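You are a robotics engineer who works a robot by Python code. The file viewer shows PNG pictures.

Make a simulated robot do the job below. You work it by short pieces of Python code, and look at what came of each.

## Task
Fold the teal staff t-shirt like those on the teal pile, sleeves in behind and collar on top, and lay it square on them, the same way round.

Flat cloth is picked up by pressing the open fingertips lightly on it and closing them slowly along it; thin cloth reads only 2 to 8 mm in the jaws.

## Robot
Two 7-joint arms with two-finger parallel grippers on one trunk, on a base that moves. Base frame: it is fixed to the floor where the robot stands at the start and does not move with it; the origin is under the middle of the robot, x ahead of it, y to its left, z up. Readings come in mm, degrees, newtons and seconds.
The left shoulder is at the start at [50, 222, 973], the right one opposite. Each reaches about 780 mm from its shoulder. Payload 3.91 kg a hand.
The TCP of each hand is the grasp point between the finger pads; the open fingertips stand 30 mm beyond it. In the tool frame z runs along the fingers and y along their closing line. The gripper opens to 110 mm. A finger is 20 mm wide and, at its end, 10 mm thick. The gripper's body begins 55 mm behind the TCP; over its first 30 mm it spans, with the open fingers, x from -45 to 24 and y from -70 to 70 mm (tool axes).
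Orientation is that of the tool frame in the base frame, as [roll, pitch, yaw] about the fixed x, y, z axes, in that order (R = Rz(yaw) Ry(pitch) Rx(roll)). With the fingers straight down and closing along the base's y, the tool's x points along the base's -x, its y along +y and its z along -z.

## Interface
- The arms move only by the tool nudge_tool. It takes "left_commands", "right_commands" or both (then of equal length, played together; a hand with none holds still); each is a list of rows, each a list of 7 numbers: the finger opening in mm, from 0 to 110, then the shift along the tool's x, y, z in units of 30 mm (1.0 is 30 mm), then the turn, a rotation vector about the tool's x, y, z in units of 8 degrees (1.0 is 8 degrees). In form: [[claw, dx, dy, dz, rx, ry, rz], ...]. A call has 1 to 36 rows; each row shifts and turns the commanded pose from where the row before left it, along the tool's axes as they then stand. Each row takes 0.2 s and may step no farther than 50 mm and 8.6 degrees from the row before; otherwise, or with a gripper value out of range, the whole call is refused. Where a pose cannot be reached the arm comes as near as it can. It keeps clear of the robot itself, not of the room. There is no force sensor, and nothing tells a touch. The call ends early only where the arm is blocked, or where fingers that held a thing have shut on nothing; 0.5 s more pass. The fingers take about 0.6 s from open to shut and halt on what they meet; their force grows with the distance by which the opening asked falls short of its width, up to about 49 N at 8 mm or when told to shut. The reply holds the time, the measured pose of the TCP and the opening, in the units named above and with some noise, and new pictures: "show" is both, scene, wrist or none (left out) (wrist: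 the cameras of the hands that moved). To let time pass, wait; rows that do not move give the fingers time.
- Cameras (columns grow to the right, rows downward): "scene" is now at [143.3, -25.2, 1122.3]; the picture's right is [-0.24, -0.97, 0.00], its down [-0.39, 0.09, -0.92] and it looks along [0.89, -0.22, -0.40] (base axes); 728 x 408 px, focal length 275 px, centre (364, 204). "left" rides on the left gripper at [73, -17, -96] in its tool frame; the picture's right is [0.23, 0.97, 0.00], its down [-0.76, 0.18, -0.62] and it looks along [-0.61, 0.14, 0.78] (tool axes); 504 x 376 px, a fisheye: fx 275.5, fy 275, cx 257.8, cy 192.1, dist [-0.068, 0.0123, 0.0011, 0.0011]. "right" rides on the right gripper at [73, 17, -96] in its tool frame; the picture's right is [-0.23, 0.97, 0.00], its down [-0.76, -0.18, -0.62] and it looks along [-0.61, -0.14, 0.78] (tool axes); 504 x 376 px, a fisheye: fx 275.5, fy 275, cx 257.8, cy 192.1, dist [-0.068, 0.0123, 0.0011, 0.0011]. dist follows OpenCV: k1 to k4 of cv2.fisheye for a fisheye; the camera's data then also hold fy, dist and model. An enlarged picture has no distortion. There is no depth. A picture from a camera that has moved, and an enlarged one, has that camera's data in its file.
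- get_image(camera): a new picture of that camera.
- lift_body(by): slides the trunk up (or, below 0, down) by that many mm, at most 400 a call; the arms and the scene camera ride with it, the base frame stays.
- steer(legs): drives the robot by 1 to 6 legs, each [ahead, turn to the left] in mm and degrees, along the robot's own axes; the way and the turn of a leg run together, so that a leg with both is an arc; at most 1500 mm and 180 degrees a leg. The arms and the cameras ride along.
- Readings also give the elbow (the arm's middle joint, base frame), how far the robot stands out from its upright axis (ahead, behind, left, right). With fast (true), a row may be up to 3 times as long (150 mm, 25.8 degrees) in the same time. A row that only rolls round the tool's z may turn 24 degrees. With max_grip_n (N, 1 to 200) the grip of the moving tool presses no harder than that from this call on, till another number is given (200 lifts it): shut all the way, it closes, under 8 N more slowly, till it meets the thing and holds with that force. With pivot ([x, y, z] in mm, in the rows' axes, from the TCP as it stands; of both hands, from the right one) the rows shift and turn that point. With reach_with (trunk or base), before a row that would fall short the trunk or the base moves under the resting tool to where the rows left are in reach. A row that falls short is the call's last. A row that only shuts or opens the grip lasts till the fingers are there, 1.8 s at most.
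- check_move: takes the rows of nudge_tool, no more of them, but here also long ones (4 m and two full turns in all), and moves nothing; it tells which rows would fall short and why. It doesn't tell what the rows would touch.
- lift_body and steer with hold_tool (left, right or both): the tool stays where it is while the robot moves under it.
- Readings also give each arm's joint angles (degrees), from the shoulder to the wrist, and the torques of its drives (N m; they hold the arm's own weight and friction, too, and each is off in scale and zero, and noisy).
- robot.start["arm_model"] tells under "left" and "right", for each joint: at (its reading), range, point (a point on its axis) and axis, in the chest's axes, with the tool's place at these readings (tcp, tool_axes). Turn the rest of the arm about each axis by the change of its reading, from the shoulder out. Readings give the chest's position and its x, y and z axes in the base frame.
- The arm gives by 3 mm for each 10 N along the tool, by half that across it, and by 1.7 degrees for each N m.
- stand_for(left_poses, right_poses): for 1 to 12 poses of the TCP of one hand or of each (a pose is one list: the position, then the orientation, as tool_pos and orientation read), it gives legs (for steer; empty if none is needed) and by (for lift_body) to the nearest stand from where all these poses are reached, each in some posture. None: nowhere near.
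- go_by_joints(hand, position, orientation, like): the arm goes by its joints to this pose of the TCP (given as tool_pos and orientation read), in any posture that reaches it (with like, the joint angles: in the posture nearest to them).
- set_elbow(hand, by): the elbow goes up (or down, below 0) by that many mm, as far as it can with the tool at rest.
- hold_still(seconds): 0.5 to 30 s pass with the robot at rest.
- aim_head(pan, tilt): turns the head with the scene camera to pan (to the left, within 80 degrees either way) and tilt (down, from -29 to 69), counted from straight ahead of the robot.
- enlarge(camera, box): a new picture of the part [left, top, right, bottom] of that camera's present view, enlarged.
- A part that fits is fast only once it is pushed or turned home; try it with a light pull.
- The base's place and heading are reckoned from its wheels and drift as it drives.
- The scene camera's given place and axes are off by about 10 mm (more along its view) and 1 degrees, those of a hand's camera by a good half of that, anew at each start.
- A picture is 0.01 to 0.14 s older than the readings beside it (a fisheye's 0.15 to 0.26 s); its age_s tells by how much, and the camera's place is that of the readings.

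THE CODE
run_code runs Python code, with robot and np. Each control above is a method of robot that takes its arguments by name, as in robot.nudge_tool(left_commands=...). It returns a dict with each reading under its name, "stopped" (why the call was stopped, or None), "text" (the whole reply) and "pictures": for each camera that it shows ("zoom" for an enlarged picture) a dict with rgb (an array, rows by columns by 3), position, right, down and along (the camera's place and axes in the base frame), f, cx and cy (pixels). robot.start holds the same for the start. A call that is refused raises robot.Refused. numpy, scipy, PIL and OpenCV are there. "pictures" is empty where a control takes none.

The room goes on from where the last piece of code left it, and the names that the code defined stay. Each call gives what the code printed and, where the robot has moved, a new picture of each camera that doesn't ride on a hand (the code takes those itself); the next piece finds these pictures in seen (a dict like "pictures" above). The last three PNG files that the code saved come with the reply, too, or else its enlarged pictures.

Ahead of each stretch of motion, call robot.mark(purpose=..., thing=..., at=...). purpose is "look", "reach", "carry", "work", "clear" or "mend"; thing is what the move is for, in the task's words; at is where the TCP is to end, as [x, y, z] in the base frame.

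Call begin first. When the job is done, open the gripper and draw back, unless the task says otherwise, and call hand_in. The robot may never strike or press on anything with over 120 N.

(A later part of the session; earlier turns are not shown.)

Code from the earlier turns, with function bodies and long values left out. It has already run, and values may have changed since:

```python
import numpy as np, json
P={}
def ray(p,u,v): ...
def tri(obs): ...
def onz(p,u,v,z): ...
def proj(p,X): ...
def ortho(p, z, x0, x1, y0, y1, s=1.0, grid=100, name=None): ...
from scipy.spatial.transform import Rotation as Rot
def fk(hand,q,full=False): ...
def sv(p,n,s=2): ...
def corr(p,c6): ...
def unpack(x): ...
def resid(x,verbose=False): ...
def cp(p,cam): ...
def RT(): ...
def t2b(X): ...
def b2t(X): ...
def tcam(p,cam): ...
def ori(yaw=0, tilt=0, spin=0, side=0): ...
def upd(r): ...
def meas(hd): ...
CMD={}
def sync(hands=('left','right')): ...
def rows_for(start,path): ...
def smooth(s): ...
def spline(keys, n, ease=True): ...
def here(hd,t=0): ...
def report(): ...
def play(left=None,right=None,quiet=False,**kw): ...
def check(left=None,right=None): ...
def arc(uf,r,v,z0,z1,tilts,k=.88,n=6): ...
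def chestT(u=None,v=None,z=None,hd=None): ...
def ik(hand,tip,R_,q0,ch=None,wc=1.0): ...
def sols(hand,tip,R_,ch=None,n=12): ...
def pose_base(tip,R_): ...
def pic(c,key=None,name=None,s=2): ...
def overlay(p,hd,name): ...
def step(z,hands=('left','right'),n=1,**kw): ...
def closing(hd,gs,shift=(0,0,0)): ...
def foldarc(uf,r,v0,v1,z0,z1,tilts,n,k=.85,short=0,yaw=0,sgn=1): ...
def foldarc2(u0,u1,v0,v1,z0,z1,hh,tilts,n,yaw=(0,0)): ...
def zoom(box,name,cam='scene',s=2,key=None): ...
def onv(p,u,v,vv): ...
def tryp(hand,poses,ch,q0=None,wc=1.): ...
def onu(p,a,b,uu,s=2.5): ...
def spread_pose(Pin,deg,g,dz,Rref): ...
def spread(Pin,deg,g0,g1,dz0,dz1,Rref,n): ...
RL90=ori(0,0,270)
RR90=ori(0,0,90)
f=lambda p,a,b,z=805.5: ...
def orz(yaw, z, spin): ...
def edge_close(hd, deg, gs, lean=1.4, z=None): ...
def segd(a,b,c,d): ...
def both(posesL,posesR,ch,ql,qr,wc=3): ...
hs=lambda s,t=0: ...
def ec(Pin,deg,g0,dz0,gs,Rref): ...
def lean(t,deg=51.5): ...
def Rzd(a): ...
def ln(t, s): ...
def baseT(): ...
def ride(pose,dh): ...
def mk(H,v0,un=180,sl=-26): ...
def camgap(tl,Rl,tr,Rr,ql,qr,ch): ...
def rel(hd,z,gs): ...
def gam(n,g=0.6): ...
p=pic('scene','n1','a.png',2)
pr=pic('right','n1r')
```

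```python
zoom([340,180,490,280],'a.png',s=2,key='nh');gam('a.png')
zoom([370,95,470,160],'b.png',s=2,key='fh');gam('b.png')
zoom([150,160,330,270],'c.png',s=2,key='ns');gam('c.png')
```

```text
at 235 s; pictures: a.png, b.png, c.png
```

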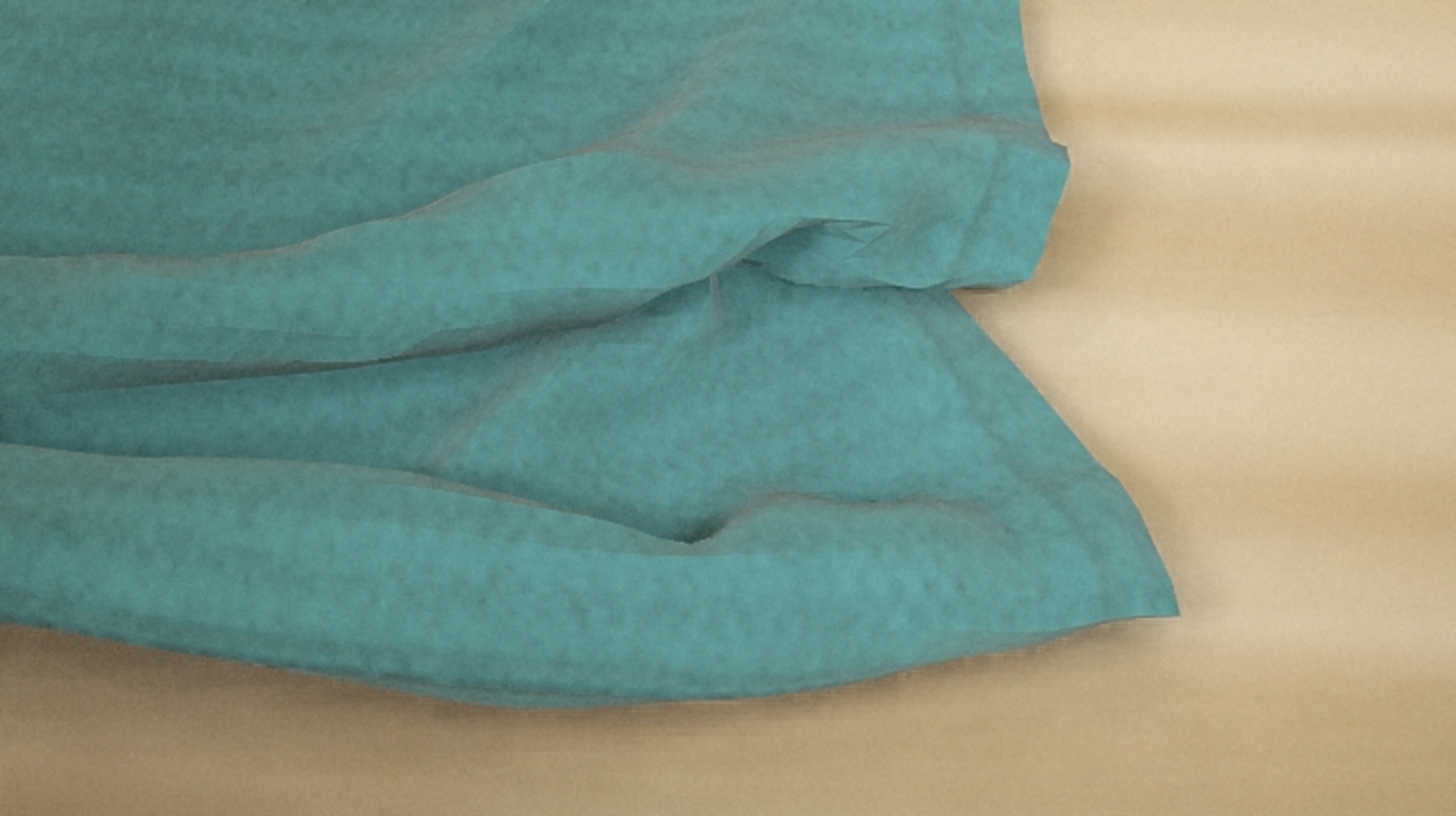

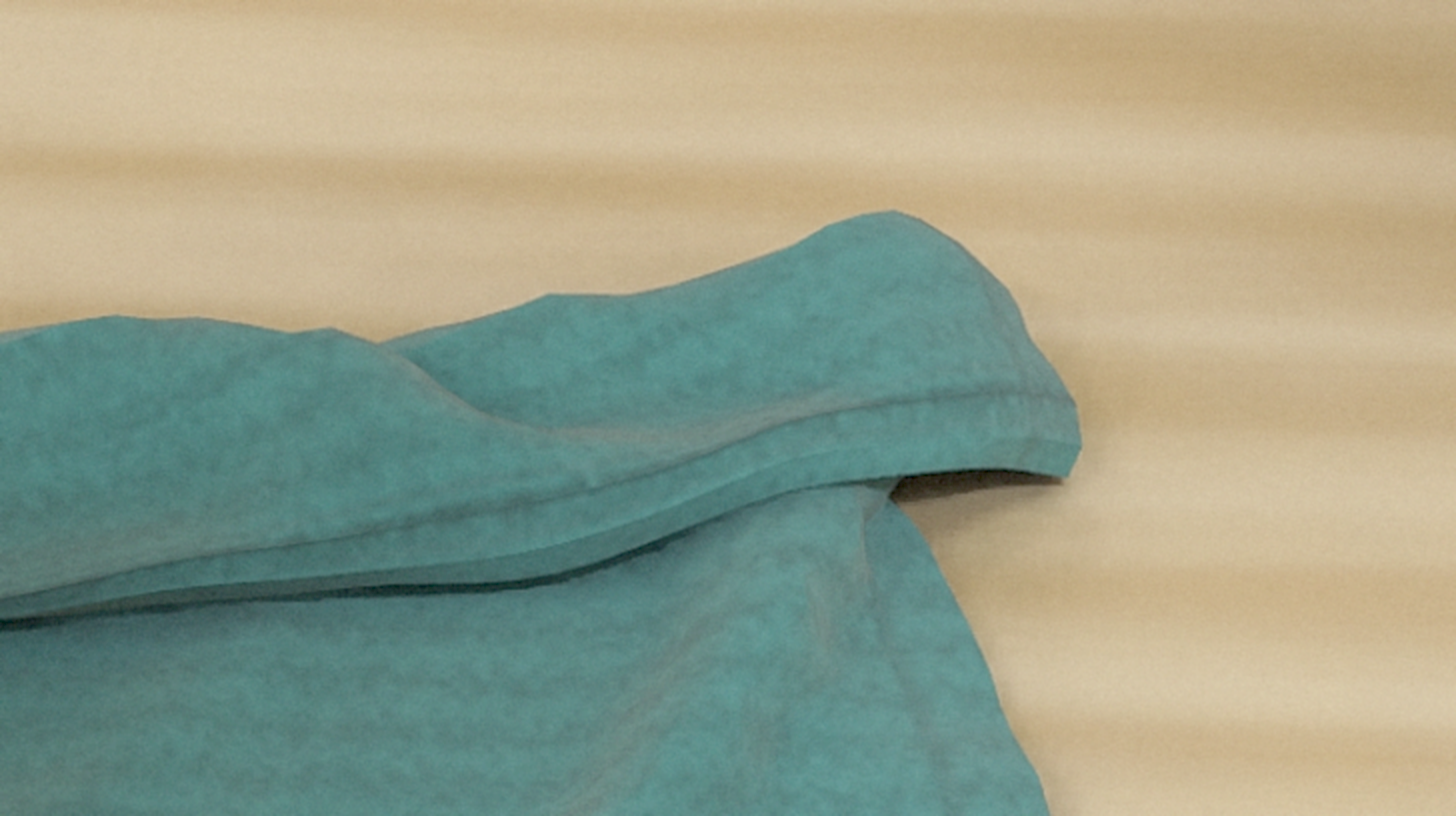

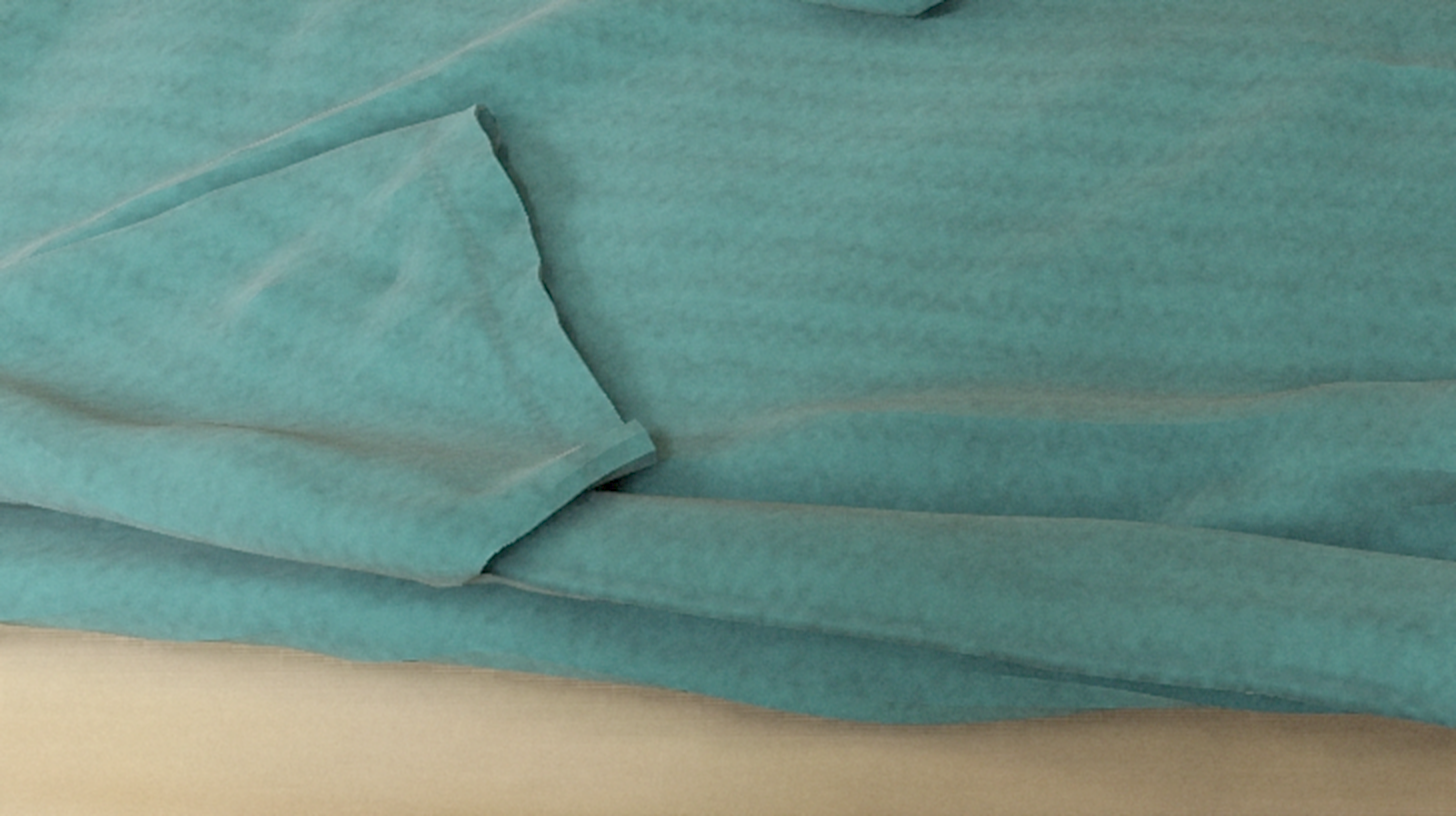

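```python
qs=tcam(P['ns'],'s');ql=tcam(P['n1l'],'l');q4=tcam(P['ld4l'],'l')
for z in (806,815,825): print(z,[onz(qs,x/2,y/2,z).round() for x,y in[(478,104),(540,268),(655,460),(478,578)]])
qh=tcam(P['nh'],'s')
for z in (803,812): print(z,[onz(qh,x/2,y/2,z).round() for x,y in[(1180,616),(1100,624),(950,660),(1115,475)]])
RLc=ori(36,0,180);RRh=RR90
for n,R_ in(('RR90',RR90),('RL90',RL90)): print(n,R_.round(2).tolist(),np.degrees(Rot.from_matrix(CMD['right'][1].T@R_).magnitude()).round())
kl=[here('left'),(.6,(212,-290,915),RLc,32),(1,(214,-303,850),RLc,32)]
kr=[here('right'),(.6,(165,-745,925),RRh,34),(1,(132,-722,850),RRh,34)]
pl_,pr_=spline(kl,14),spline(kr,14)
r=check(pl_,pr_)
if 'every row' in r['text']:
    robot.mark(purpose='reach',thing='teal staff t-shirt, near cuff and hem corner',at=pose_base(*pl_[-1][:2])[0])
    r=play(pl_,pr_)
    if r['stopped']: sync()
    pl=pic('left','n2l');pr=pic('right','n2r');p=pic('scene','n2')
    zt=801
    overlay(pl,'left','a.png');overlay(pr,'right','b.png');gam('a.png',.7);gam('b.png',.7)
```

```text
806 [array([ 282., -267.,  806.]), array([ 228., -302.,  806.]), array([ 174., -347.,  806.]), array([ 142., -317.,  806.])]
815 [array([ 274., -274.,  815.]), array([ 222., -308.,  815.]), array([ 168., -352.,  815.]), array([ 138., -323.,  815.])]
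825 [array([ 265., -282.,  825.]), array([ 214., -315.,  825.]), array([ 162., -358.,  825.]), array([ 132., -329.,  825.])]
803 [array([ 122., -745.,  803.]), array([ 120., -729.,  803.]), array([ 112., -699.,  803.]), array([ 153., -738.,  803.])]
812 [array([ 118., -741.,  812.]), array([ 116., -726.,  812.]), array([ 108., -696.,  812.]), array([ 148., -735.,  812.])]
RR90 [[-0.0, 1.0, 0.0], [1.0, 0.0, 0.0], [0.0, 0.0, -1.0]] 139.0
RL90 [[0.0, -1.0, 0.0], [-1.0, -0.0, 0.0], [0.0, 0.0, -1.0]] 43.0
every row is in reach
Traceback (most recent call last):
  File "code93", line 13, in <module>
    r=play(pl_,pr_)
  File "code11", line 46, in play
    r=upd(robot.nudge_tool(**a,**kw))
          ~~~~~~~~~~~~~~~~^^^^^^^^^^
Refused: row 1 steps farther than a row can; nothing moved
at 235 s; pictures: scene
```

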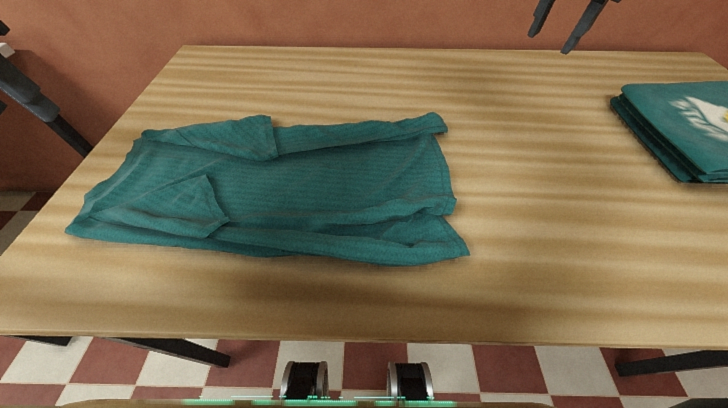

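```python
RRh=RL90
tryp('right',[((132,-722,850),RRh),((95,-728,960),RRh),((245,-728,812),RRh),((440,-735,805),RRh),((520,-735,900),ori(0,20,270))],chestT())
kl=[here('left'),(.6,(212,-290,915),RLc,32),(1,(214,-303,850),RLc,32)]
kr=[here('right'),(.6,(165,-745,925),RRh,34),(1,(132,-722,850),RRh,34)]
pl_,pr_=spline(kl,15),spline(kr,15)
def okrows(hd,pa):
    R_=np.array(rows_for(CMD[hd],pa));return (np.linalg.norm(R_[:,1:4],axis=1).max()*30).round(1),(np.linalg.norm(R_[:,4:],axis=1).max()*8).round(1)
print(okrows('left',pl_),okrows('right',pr_))
r=check(pl_,pr_)
if 'every row' in r['text']:
    robot.mark(purpose='reach',thing='teal staff t-shirt, near cuff and hem corner',at=pose_base(*pl_[-1][:2])[0])
    r=play(pl_,pr_)
    if r['stopped']: sync()
    pl=pic('left','n2l');pr=pic('right','n2r');p=pic('scene','n2')
    zt=801
    overlay(pl,'left','a.png');overlay(pr,'right','b.png');gam('a.png',.7);gam('b.png',.7)
```

```text
right [ 132 -722  850] [ 87.  51. -96. 132. -97.  85. 172.] err 0.0 m 0 elb [   72. -1003.  1097.]
   right [  95 -728  960] [ 125.   52. -109.  138.  -69.   81.  172.] err 0.0 m 0 elb [   35. -1008.  1217.]
   right [ 245 -728  812] [ 84.  43. -96. 104. -97.  81. 153.] err 0.0 m 19 elb [  99. -972. 1080.]
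   right [ 440 -735  805] [ 82.   7. -91.  23. -91.  82. 107.] err 0.0 m 21 elb [ 161. -799. 1066.]
   right [ 520 -735  900] [ 90.   8. -89.  24. -97.  71. 109.] err 0.0 m 22 elb [ 164. -803. 1107.]
(np.float64(18.6), np.float64(5.1)) (np.float64(34.0), np.float64(6.0))
every row is in reach
left tip [ 213.6 -303.2  849.7] err [-0.4 -0.2 -0.3] 0.2 grip 31.7 q [92.9, 60.1, -101.1, 112.5, -91.9, 81.6, 87.4] tq [9.8, -0.35, 5.9, 0.39, -0.17, -0.11, -0.06] elb [  21.  -93. 1113.]
right tip [ 131.7 -721.8  849.9] err [-0.3  0.2 -0.1] 0.2 grip 33.8 q [78.8, 51.0, -86.8, 131.7, -98.8, 90.5, 171.3] tq [9.04, 1.1, 6.56, 0.25, 0.12, 0.01, -0.13] elb [   69. -1004.  1070.]
t 238.7 stopped None chest [-186.9 -566.3 1108.6] head [0.0, 55.1] heading 0.7
at 239 s; pictures: scene, a.png, b.png
```

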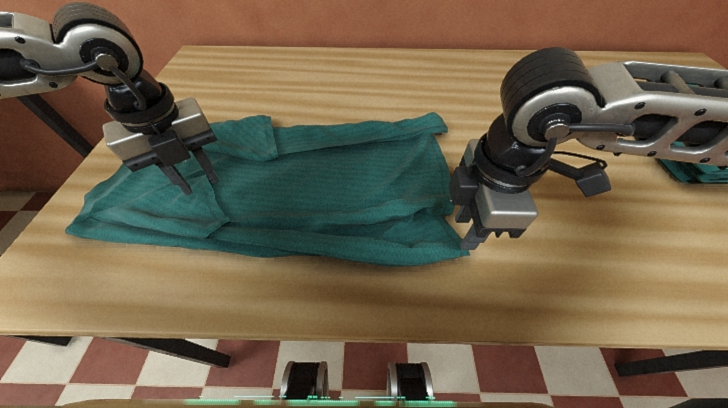

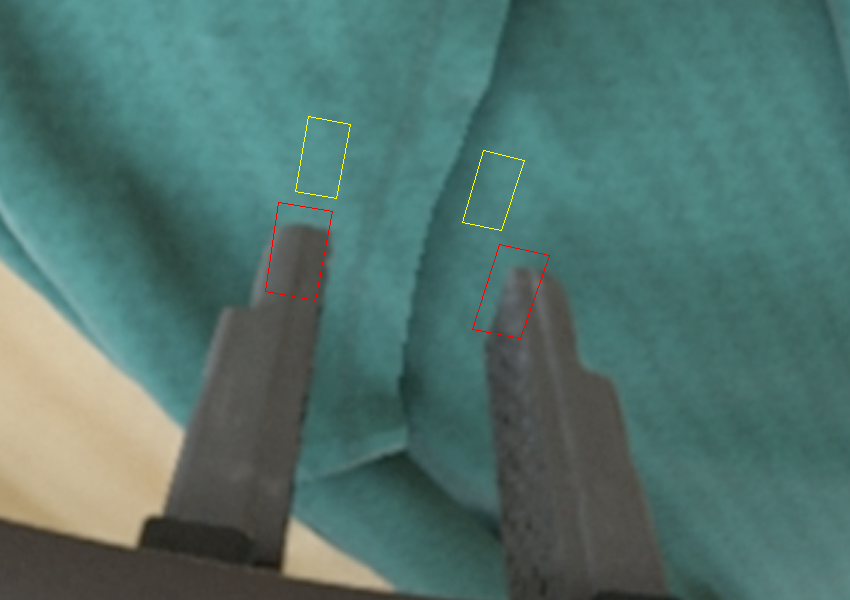

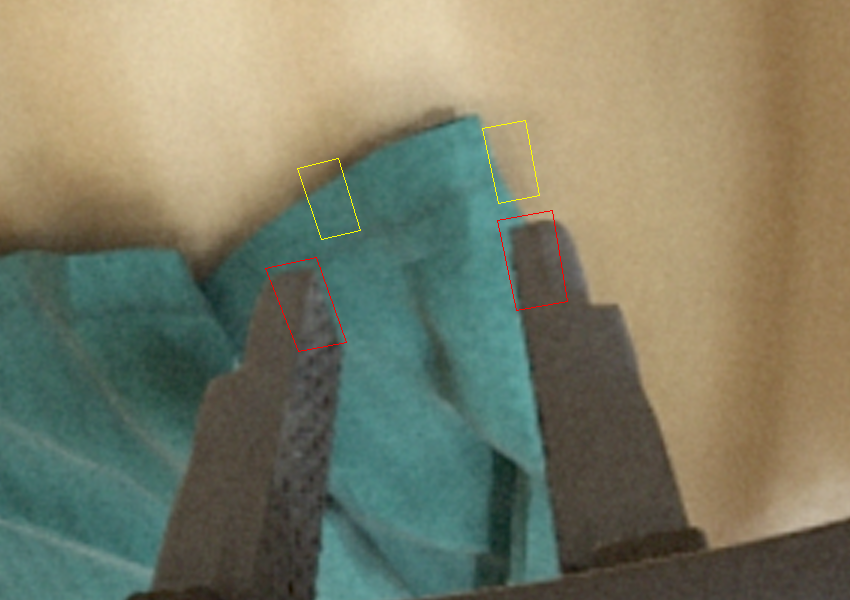

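```python
PinL=np.array([201.7,-286,804.0]);PinR=np.array([148.3,-706.3,801.4]);RRh=ori(15,0,270)
tl=spread_pose(PinL,-54,32,1.2,RLc);tr=spread_pose(PinR,195,34,-0.5,RRh)
up=lambda t,d:(t[0]+[0,0,d],t[1],t[2])
pl_=spline([here('left'),(.55,)+up(tl,15),(1,)+tl],8);pr_=spline([here('right'),(.55,)+up(tr,15),(1,)+tr],8)
robot.mark(purpose='reach',thing='teal staff t-shirt, near cuff and hem corner',at=pose_base(*tl[:2])[0])
r=play(pl_,pr_)
pl=pic('left','n3l');pr=pic('right','n3r')
overlay(pl,'left','a.png');overlay(pr,'right','b.png');gam('a.png',.7);gam('b.png',.7)
zoom([160,150,300,250],'c.png',s=1.6);gam('c.png')
```

```text
left tip [ 214.1 -303.3  805.4] err [ 0.  -0.3  0.8] 0.2 grip 31.7 q [87.1, 60.2, -102.9, 111.3, -96.9, 74.5, 87.0] tq [9.82, -0.18, 5.48, 0.86, -0.05, 0.01, -0.02] elb [  20.  -92. 1096.]
right tip [ 126.4 -712.5  802.4] err [-0.6 -0.5  1.3] 0.1 grip 33.8 q [74.5, 48.8, -93.3, 130.4, -108.1, 85.2, 158.5] tq [7.63, 1.28, 5.33, 0.57, -0.1, -0.05, -0.15] elb [  73. -996. 1051.]
t 240.6 stopped None chest [-187.1 -566.3 1109. ] head [0.0, 55.1] heading 0.7
at 241 s; pictures: scene, a.png, b.png, c.png
```

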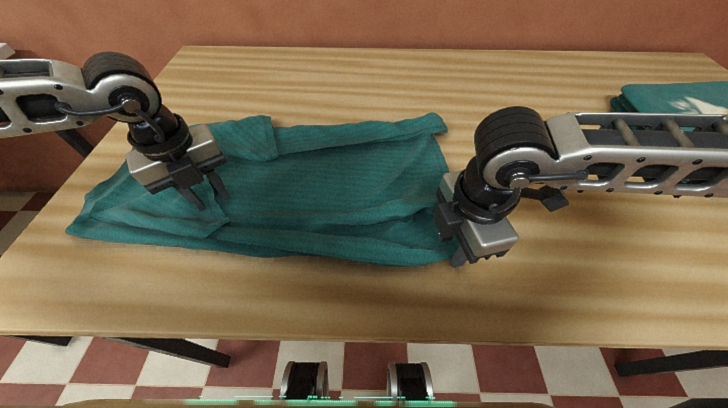

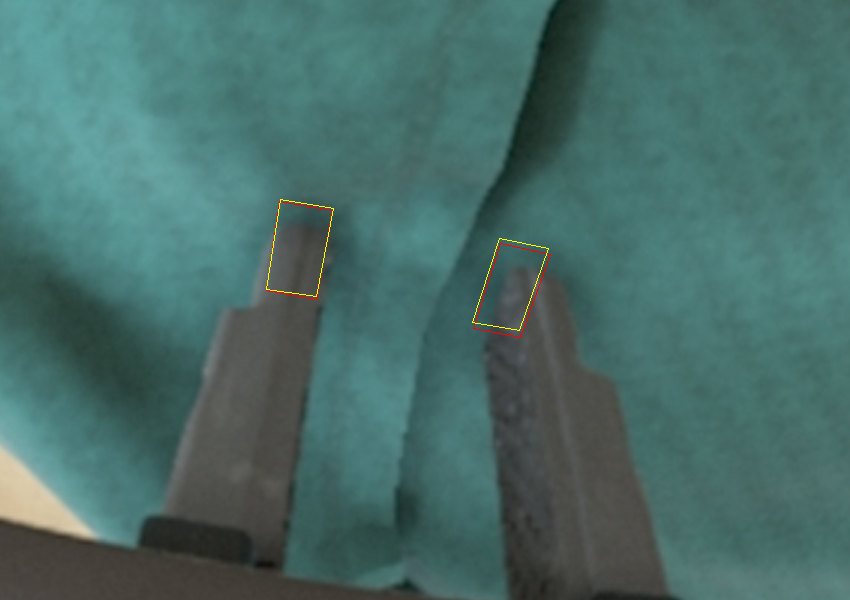

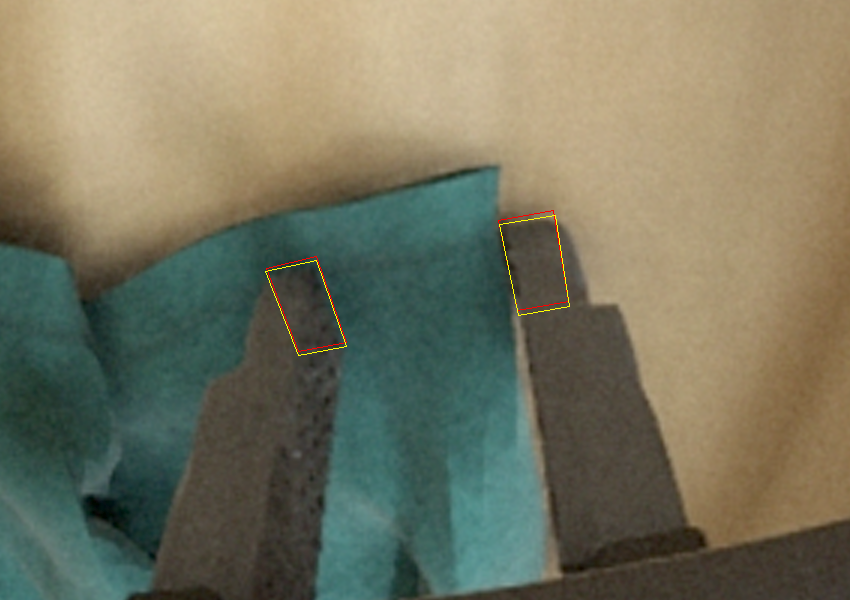

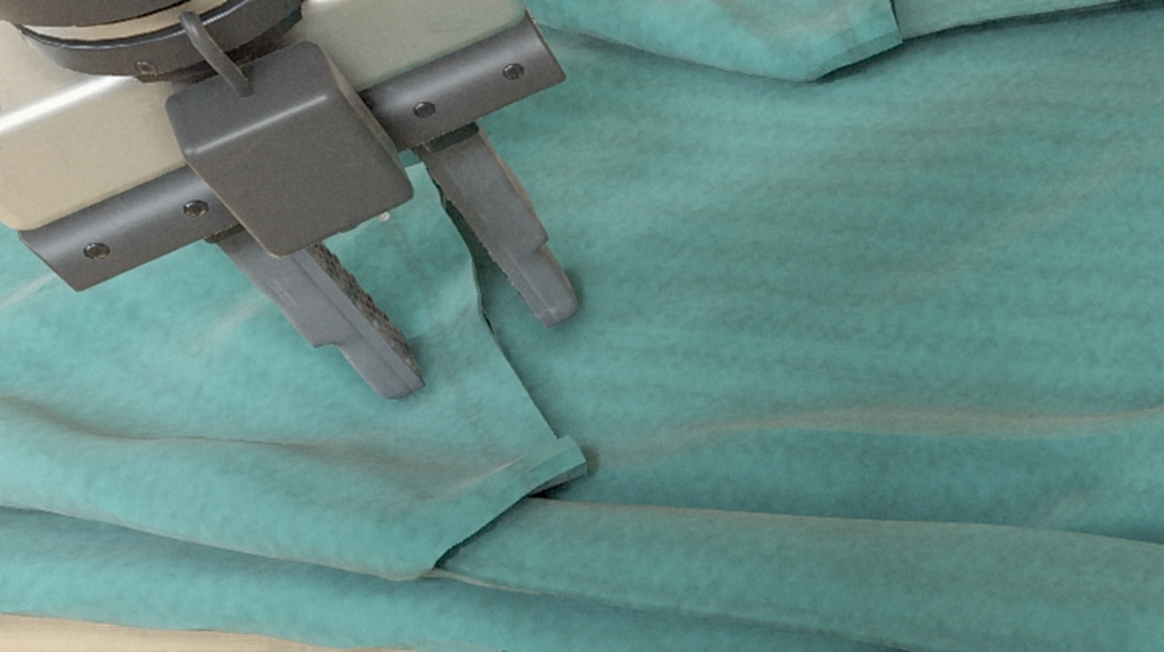

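```python
pl_=ec(PinL,-54,32,-0.9,[32,28,24,20,16,12,8,0,0],RLc)
pr_=ec(PinR,195,34,-0.7,[34,30,25,21,17,12,8,0,0],RRh)
robot.mark(purpose='mend',thing='teal staff t-shirt, near side',at=pose_base(*pl_[-1][:2])[0])
r=play(pl_,pr_)
pl_=spline([here('left'),(1,CMD['left'][0]+[-5,0,45],RLc,0)],4);pr_=spline([here('right'),(1,CMD['right'][0]+[-15,-3,40],RRh,0)],4)
r=play(pl_,pr_)
pl=pic('left','n4l');pr=pic('right','n4r')
overlay(pl,'left','a.png');overlay(pr,'right','b.png');gam('a.png',.7);gam('b.png',.7)
zoom([130,130,310,260],'c.png',s=1.6);gam('c.png')
```

```text
left tip [ 206.4 -292.6  804.6] err [ 0.  -0.2  0.8] 0.2 grip 2.5 q [87.4, 60.5, -103.4, 111.5, -97.2, 77.2, 87.4] tq [9.15, -0.04, 5.54, 0.57, -0.13, -0.03, -0.11] elb [  19.  -92. 1097.]
right tip [ 139.4 -708.6  802.5] err [-1.1 -0.3  1.2] 0.3 grip 3.2 q [74.8, 47.4, -92.7, 127.8, -107.7, 85.2, 157.0] tq [8.27, 1.04, 5.43, 0.52, -0.11, -0.07, -0.09] elb [  77. -990. 1051.]
t 243.2 stopped None chest [-187.2 -566.4 1108.9] head [0.0, 55.1] heading 0.7
left tip [ 201.  -292.2  849.3] err [-0.4  0.2  0.5] 0.2 grip 2.5 q [94.2, 63.3, -102.7, 115.2, -92.0, 81.2, 87.2] tq [9.52, -0.6, 6.01, 0.37, -0.06, 0.01, -0.09] elb [   7.  -84. 1115.]
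right tip [ 125.3 -711.6  841.6] err [-0.2 -0.2  0.3] 0.2 grip 3.2 q [79.2, 49.0, -89.4, 132.3, -100.4, 89.1, 158.9] tq [8.87, 0.94, 6.38, -0.08, 0.06, 0.11, -0.09] elb [  76. -996. 1069.]
t 244.5 stopped None chest [-186.9 -566.2 1108.2] head [0.0, 55.1] heading 0.7
at 245 s; pictures: scene, a.png, b.png, c.png
```

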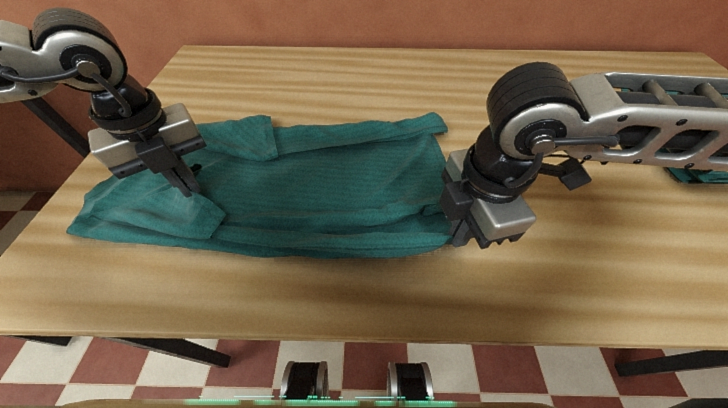

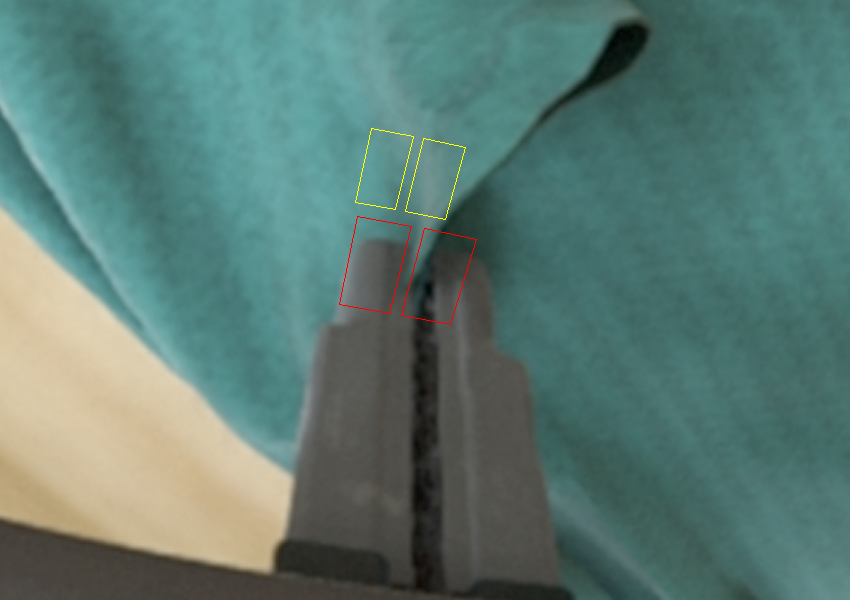

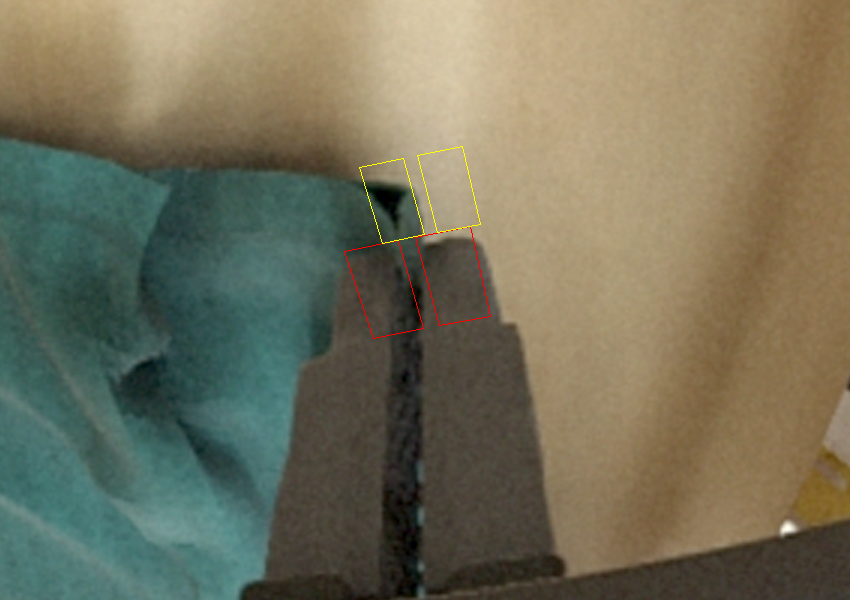

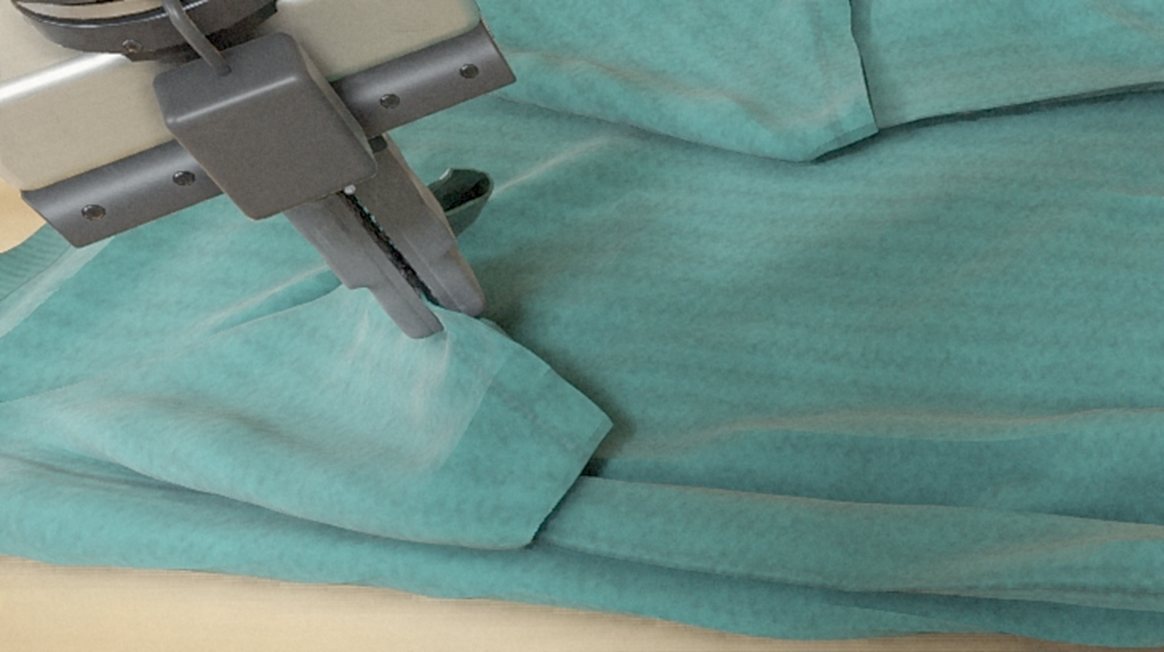

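```python
kl=[here('left'),(.5,(170,-285,950),ori(0,-5,180)@Rzd(-45),0),(1,(125,-275,1035),ori(0,-10,180)@Rzd(-53),0)]
print(kl[-1][2].round(2),ori(53,0,180).round(2))
kr=[here('right'),(.5,(95,-720,890),Rot.from_euler('y',8,degrees=True).as_matrix()@RRh,0),(1,(85,-725,940),Rot.from_euler('y',15,degrees=True).as_matrix()@RRh,0)]
print(kr[-1][2].round(2))
pl_,pr_=spline(kl,14),spline(kr,14)
print(okrows('left',pl_),okrows('right',pr_))
r=check(pl_,pr_)
if 'every row' in r['text']:
    robot.mark(purpose='mend',thing='teal staff t-shirt, near side',at=pose_base(*pl_[-1][:2])[0])
    r=play(pl_,pr_)
    if r['stopped']: sync()
    p=pic('scene','n5','a.png',2);gam('a.png',.7);pl=pic('left','n5l','b.png',2);pr=pic('right','n5r','c.png',2);gam('b.png',.7);gam('c.png',.7)
```

```text
[[ 0.59  0.79 -0.17]
 [ 0.8  -0.6   0.  ]
 [-0.1  -0.14 -0.98]] [[ 0.6  0.8  0. ]
 [ 0.8 -0.6  0. ]
 [ 0.   0.  -1. ]]
[[ 0.25 -0.93 -0.26]
 [-0.97 -0.26  0.  ]
 [-0.07  0.25 -0.97]]
(np.float64(17.8), np.float64(1.8)) (np.float64(9.3), np.float64(1.4))
every row is in reach
left tip [ 124.9 -274.9 1035. ] err [-0.1  0.1 -0. ] 0.2 grip 2.5 q [115.6, 67.6, -90.5, 116.4, -61.9, 112.4, 106.5] tq [8.54, -3.09, 5.13, -1.41, 0.09, 0.03, -0.05] elb [ -25.  -74. 1165.]
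right tip [  85.2 -725.1  939.9] err [ 0.2 -0.1 -0.1] 0.1 grip 3.2 q [88.6, 50.4, -78.5, 129.5, -69.0, 100.9, 157.7] tq [8.46, -0.18, 5.63, -0.66, 0.31, 0.07, -0.14] elb [   74. -1002.  1107.]
t 248.4 stopped None chest [-186.9 -566.3 1108.3] head [0.0, 55.1] heading 0.7
at 249 s; pictures: scene, a.png, b.png, c.png
```

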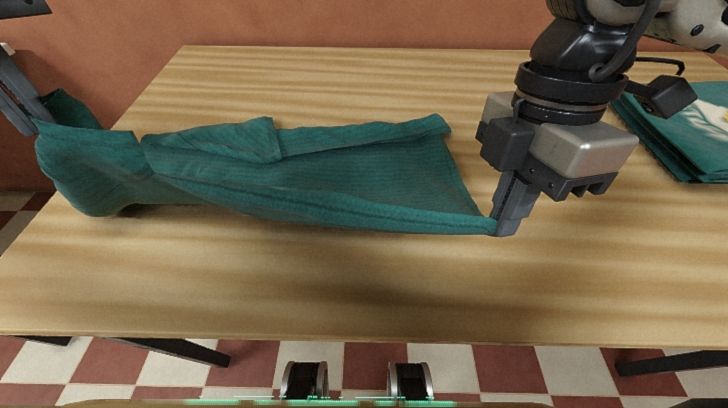

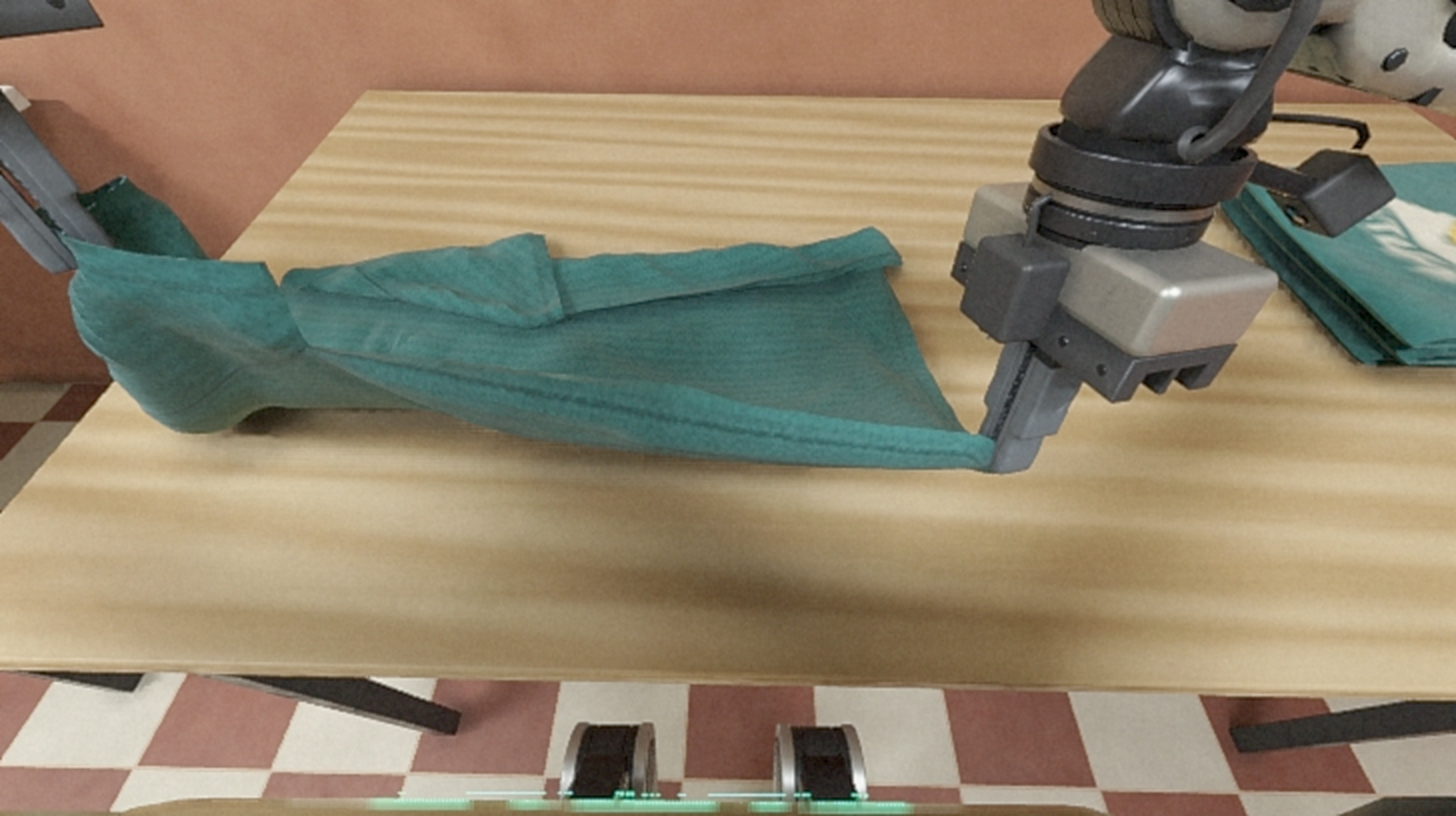

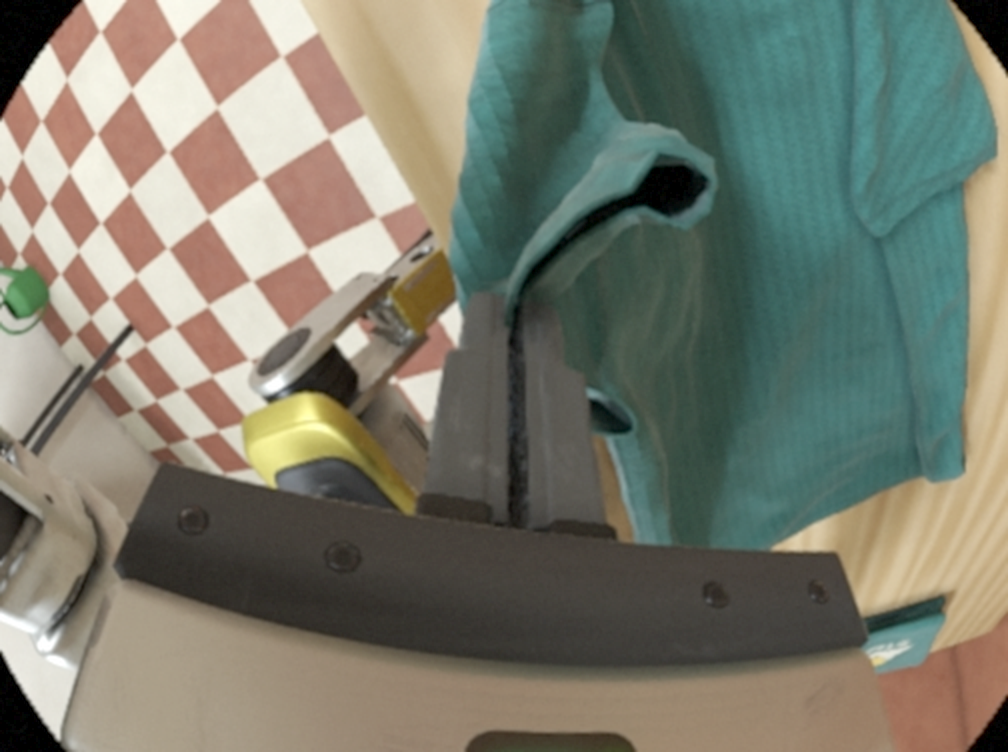

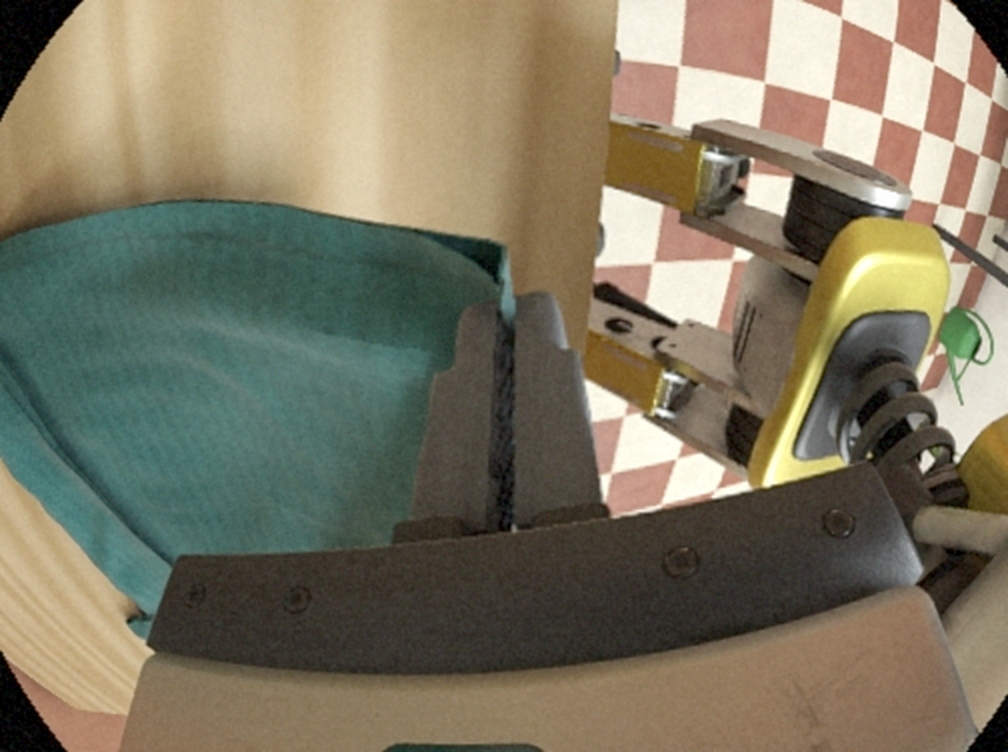

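```python
Ry=lambda a:Rot.from_euler('y',a,degrees=True).as_matrix()   # + : fingers point to -u
RLc2=ori(53,0,180);RRh0=ori(8,0,270)
kl=[here('left'),(.25,(115,-275,985),Ry(8)@RLc2,0),(.5,(185,-275,968),Ry(4)@RLc2,0),(.78,(272,-277,900),RLc2,0),(1,(316,-278,830),RLc2,0)]
kr=[here('right'),(.25,(88,-724,885),Ry(15)@RRh,0),(.5,(135,-724,884),Ry(18)@RRh,0),(.78,(188,-724,858),Ry(25)@RRh0,0),(1,(218,-724,826),Ry(30)@RRh0,0)]
pl_,pr_=spline(kl,20),spline(kr,20)
print(okrows('left',pl_),okrows('right',pr_))
r=check(pl_,pr_)
if 'every row' in r['text']:
    robot.mark(purpose='work',thing='teal staff t-shirt, near side',at=pose_base(*pl_[-1][:2])[0])
    r=play(pl_,pr_)
    if r['stopped']: sync()
    p=pic('scene','n6','a.png',2);gam('a.png',.7);pl=pic('left','n6l');pr=pic('right','n6r')
    ortho(tcam(p,'s'),806,0,600,-850,0,1.5,50,'b.png');gam('b.png',.7)
    ortho(tcam(pl,'l'),806,50,500,-600,0,2,50,'c.png');gam('c.png',.7)
```

```text
(np.float64(25.4), np.float64(1.0)) (np.float64(15.2), np.float64(2.2))
every row is in reach
left tip [ 315.5 -277.7  829.6] err [-0.5  0.3 -0.4] 0.2 grip 2.5 q [89.5, 47.6, -100.3, 83.2, -89.1, 79.5, 87.7] tq [13.38, 0.48, 6.32, 0.42, -0.15, -0.13, 0.06] elb [  72. -134. 1102.]
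right tip [ 217.6 -725.2  826. ] err [-0.4 -1.2 -0. ] 0.4 grip 3.2 q [78.0, 32.6, -88.6, 80.3, -76.6, 102.8, 131.9] tq [12.72, 0.94, 6.89, 0.51, 0.42, 0.28, -0.01] elb [ 124. -928. 1054.]
t 253.2 stopped None chest [-187.  -566.3 1108. ] head [0.0, 55.1] heading 0.7
at 253 s; pictures: scene, a.png, b.png, c.png
```

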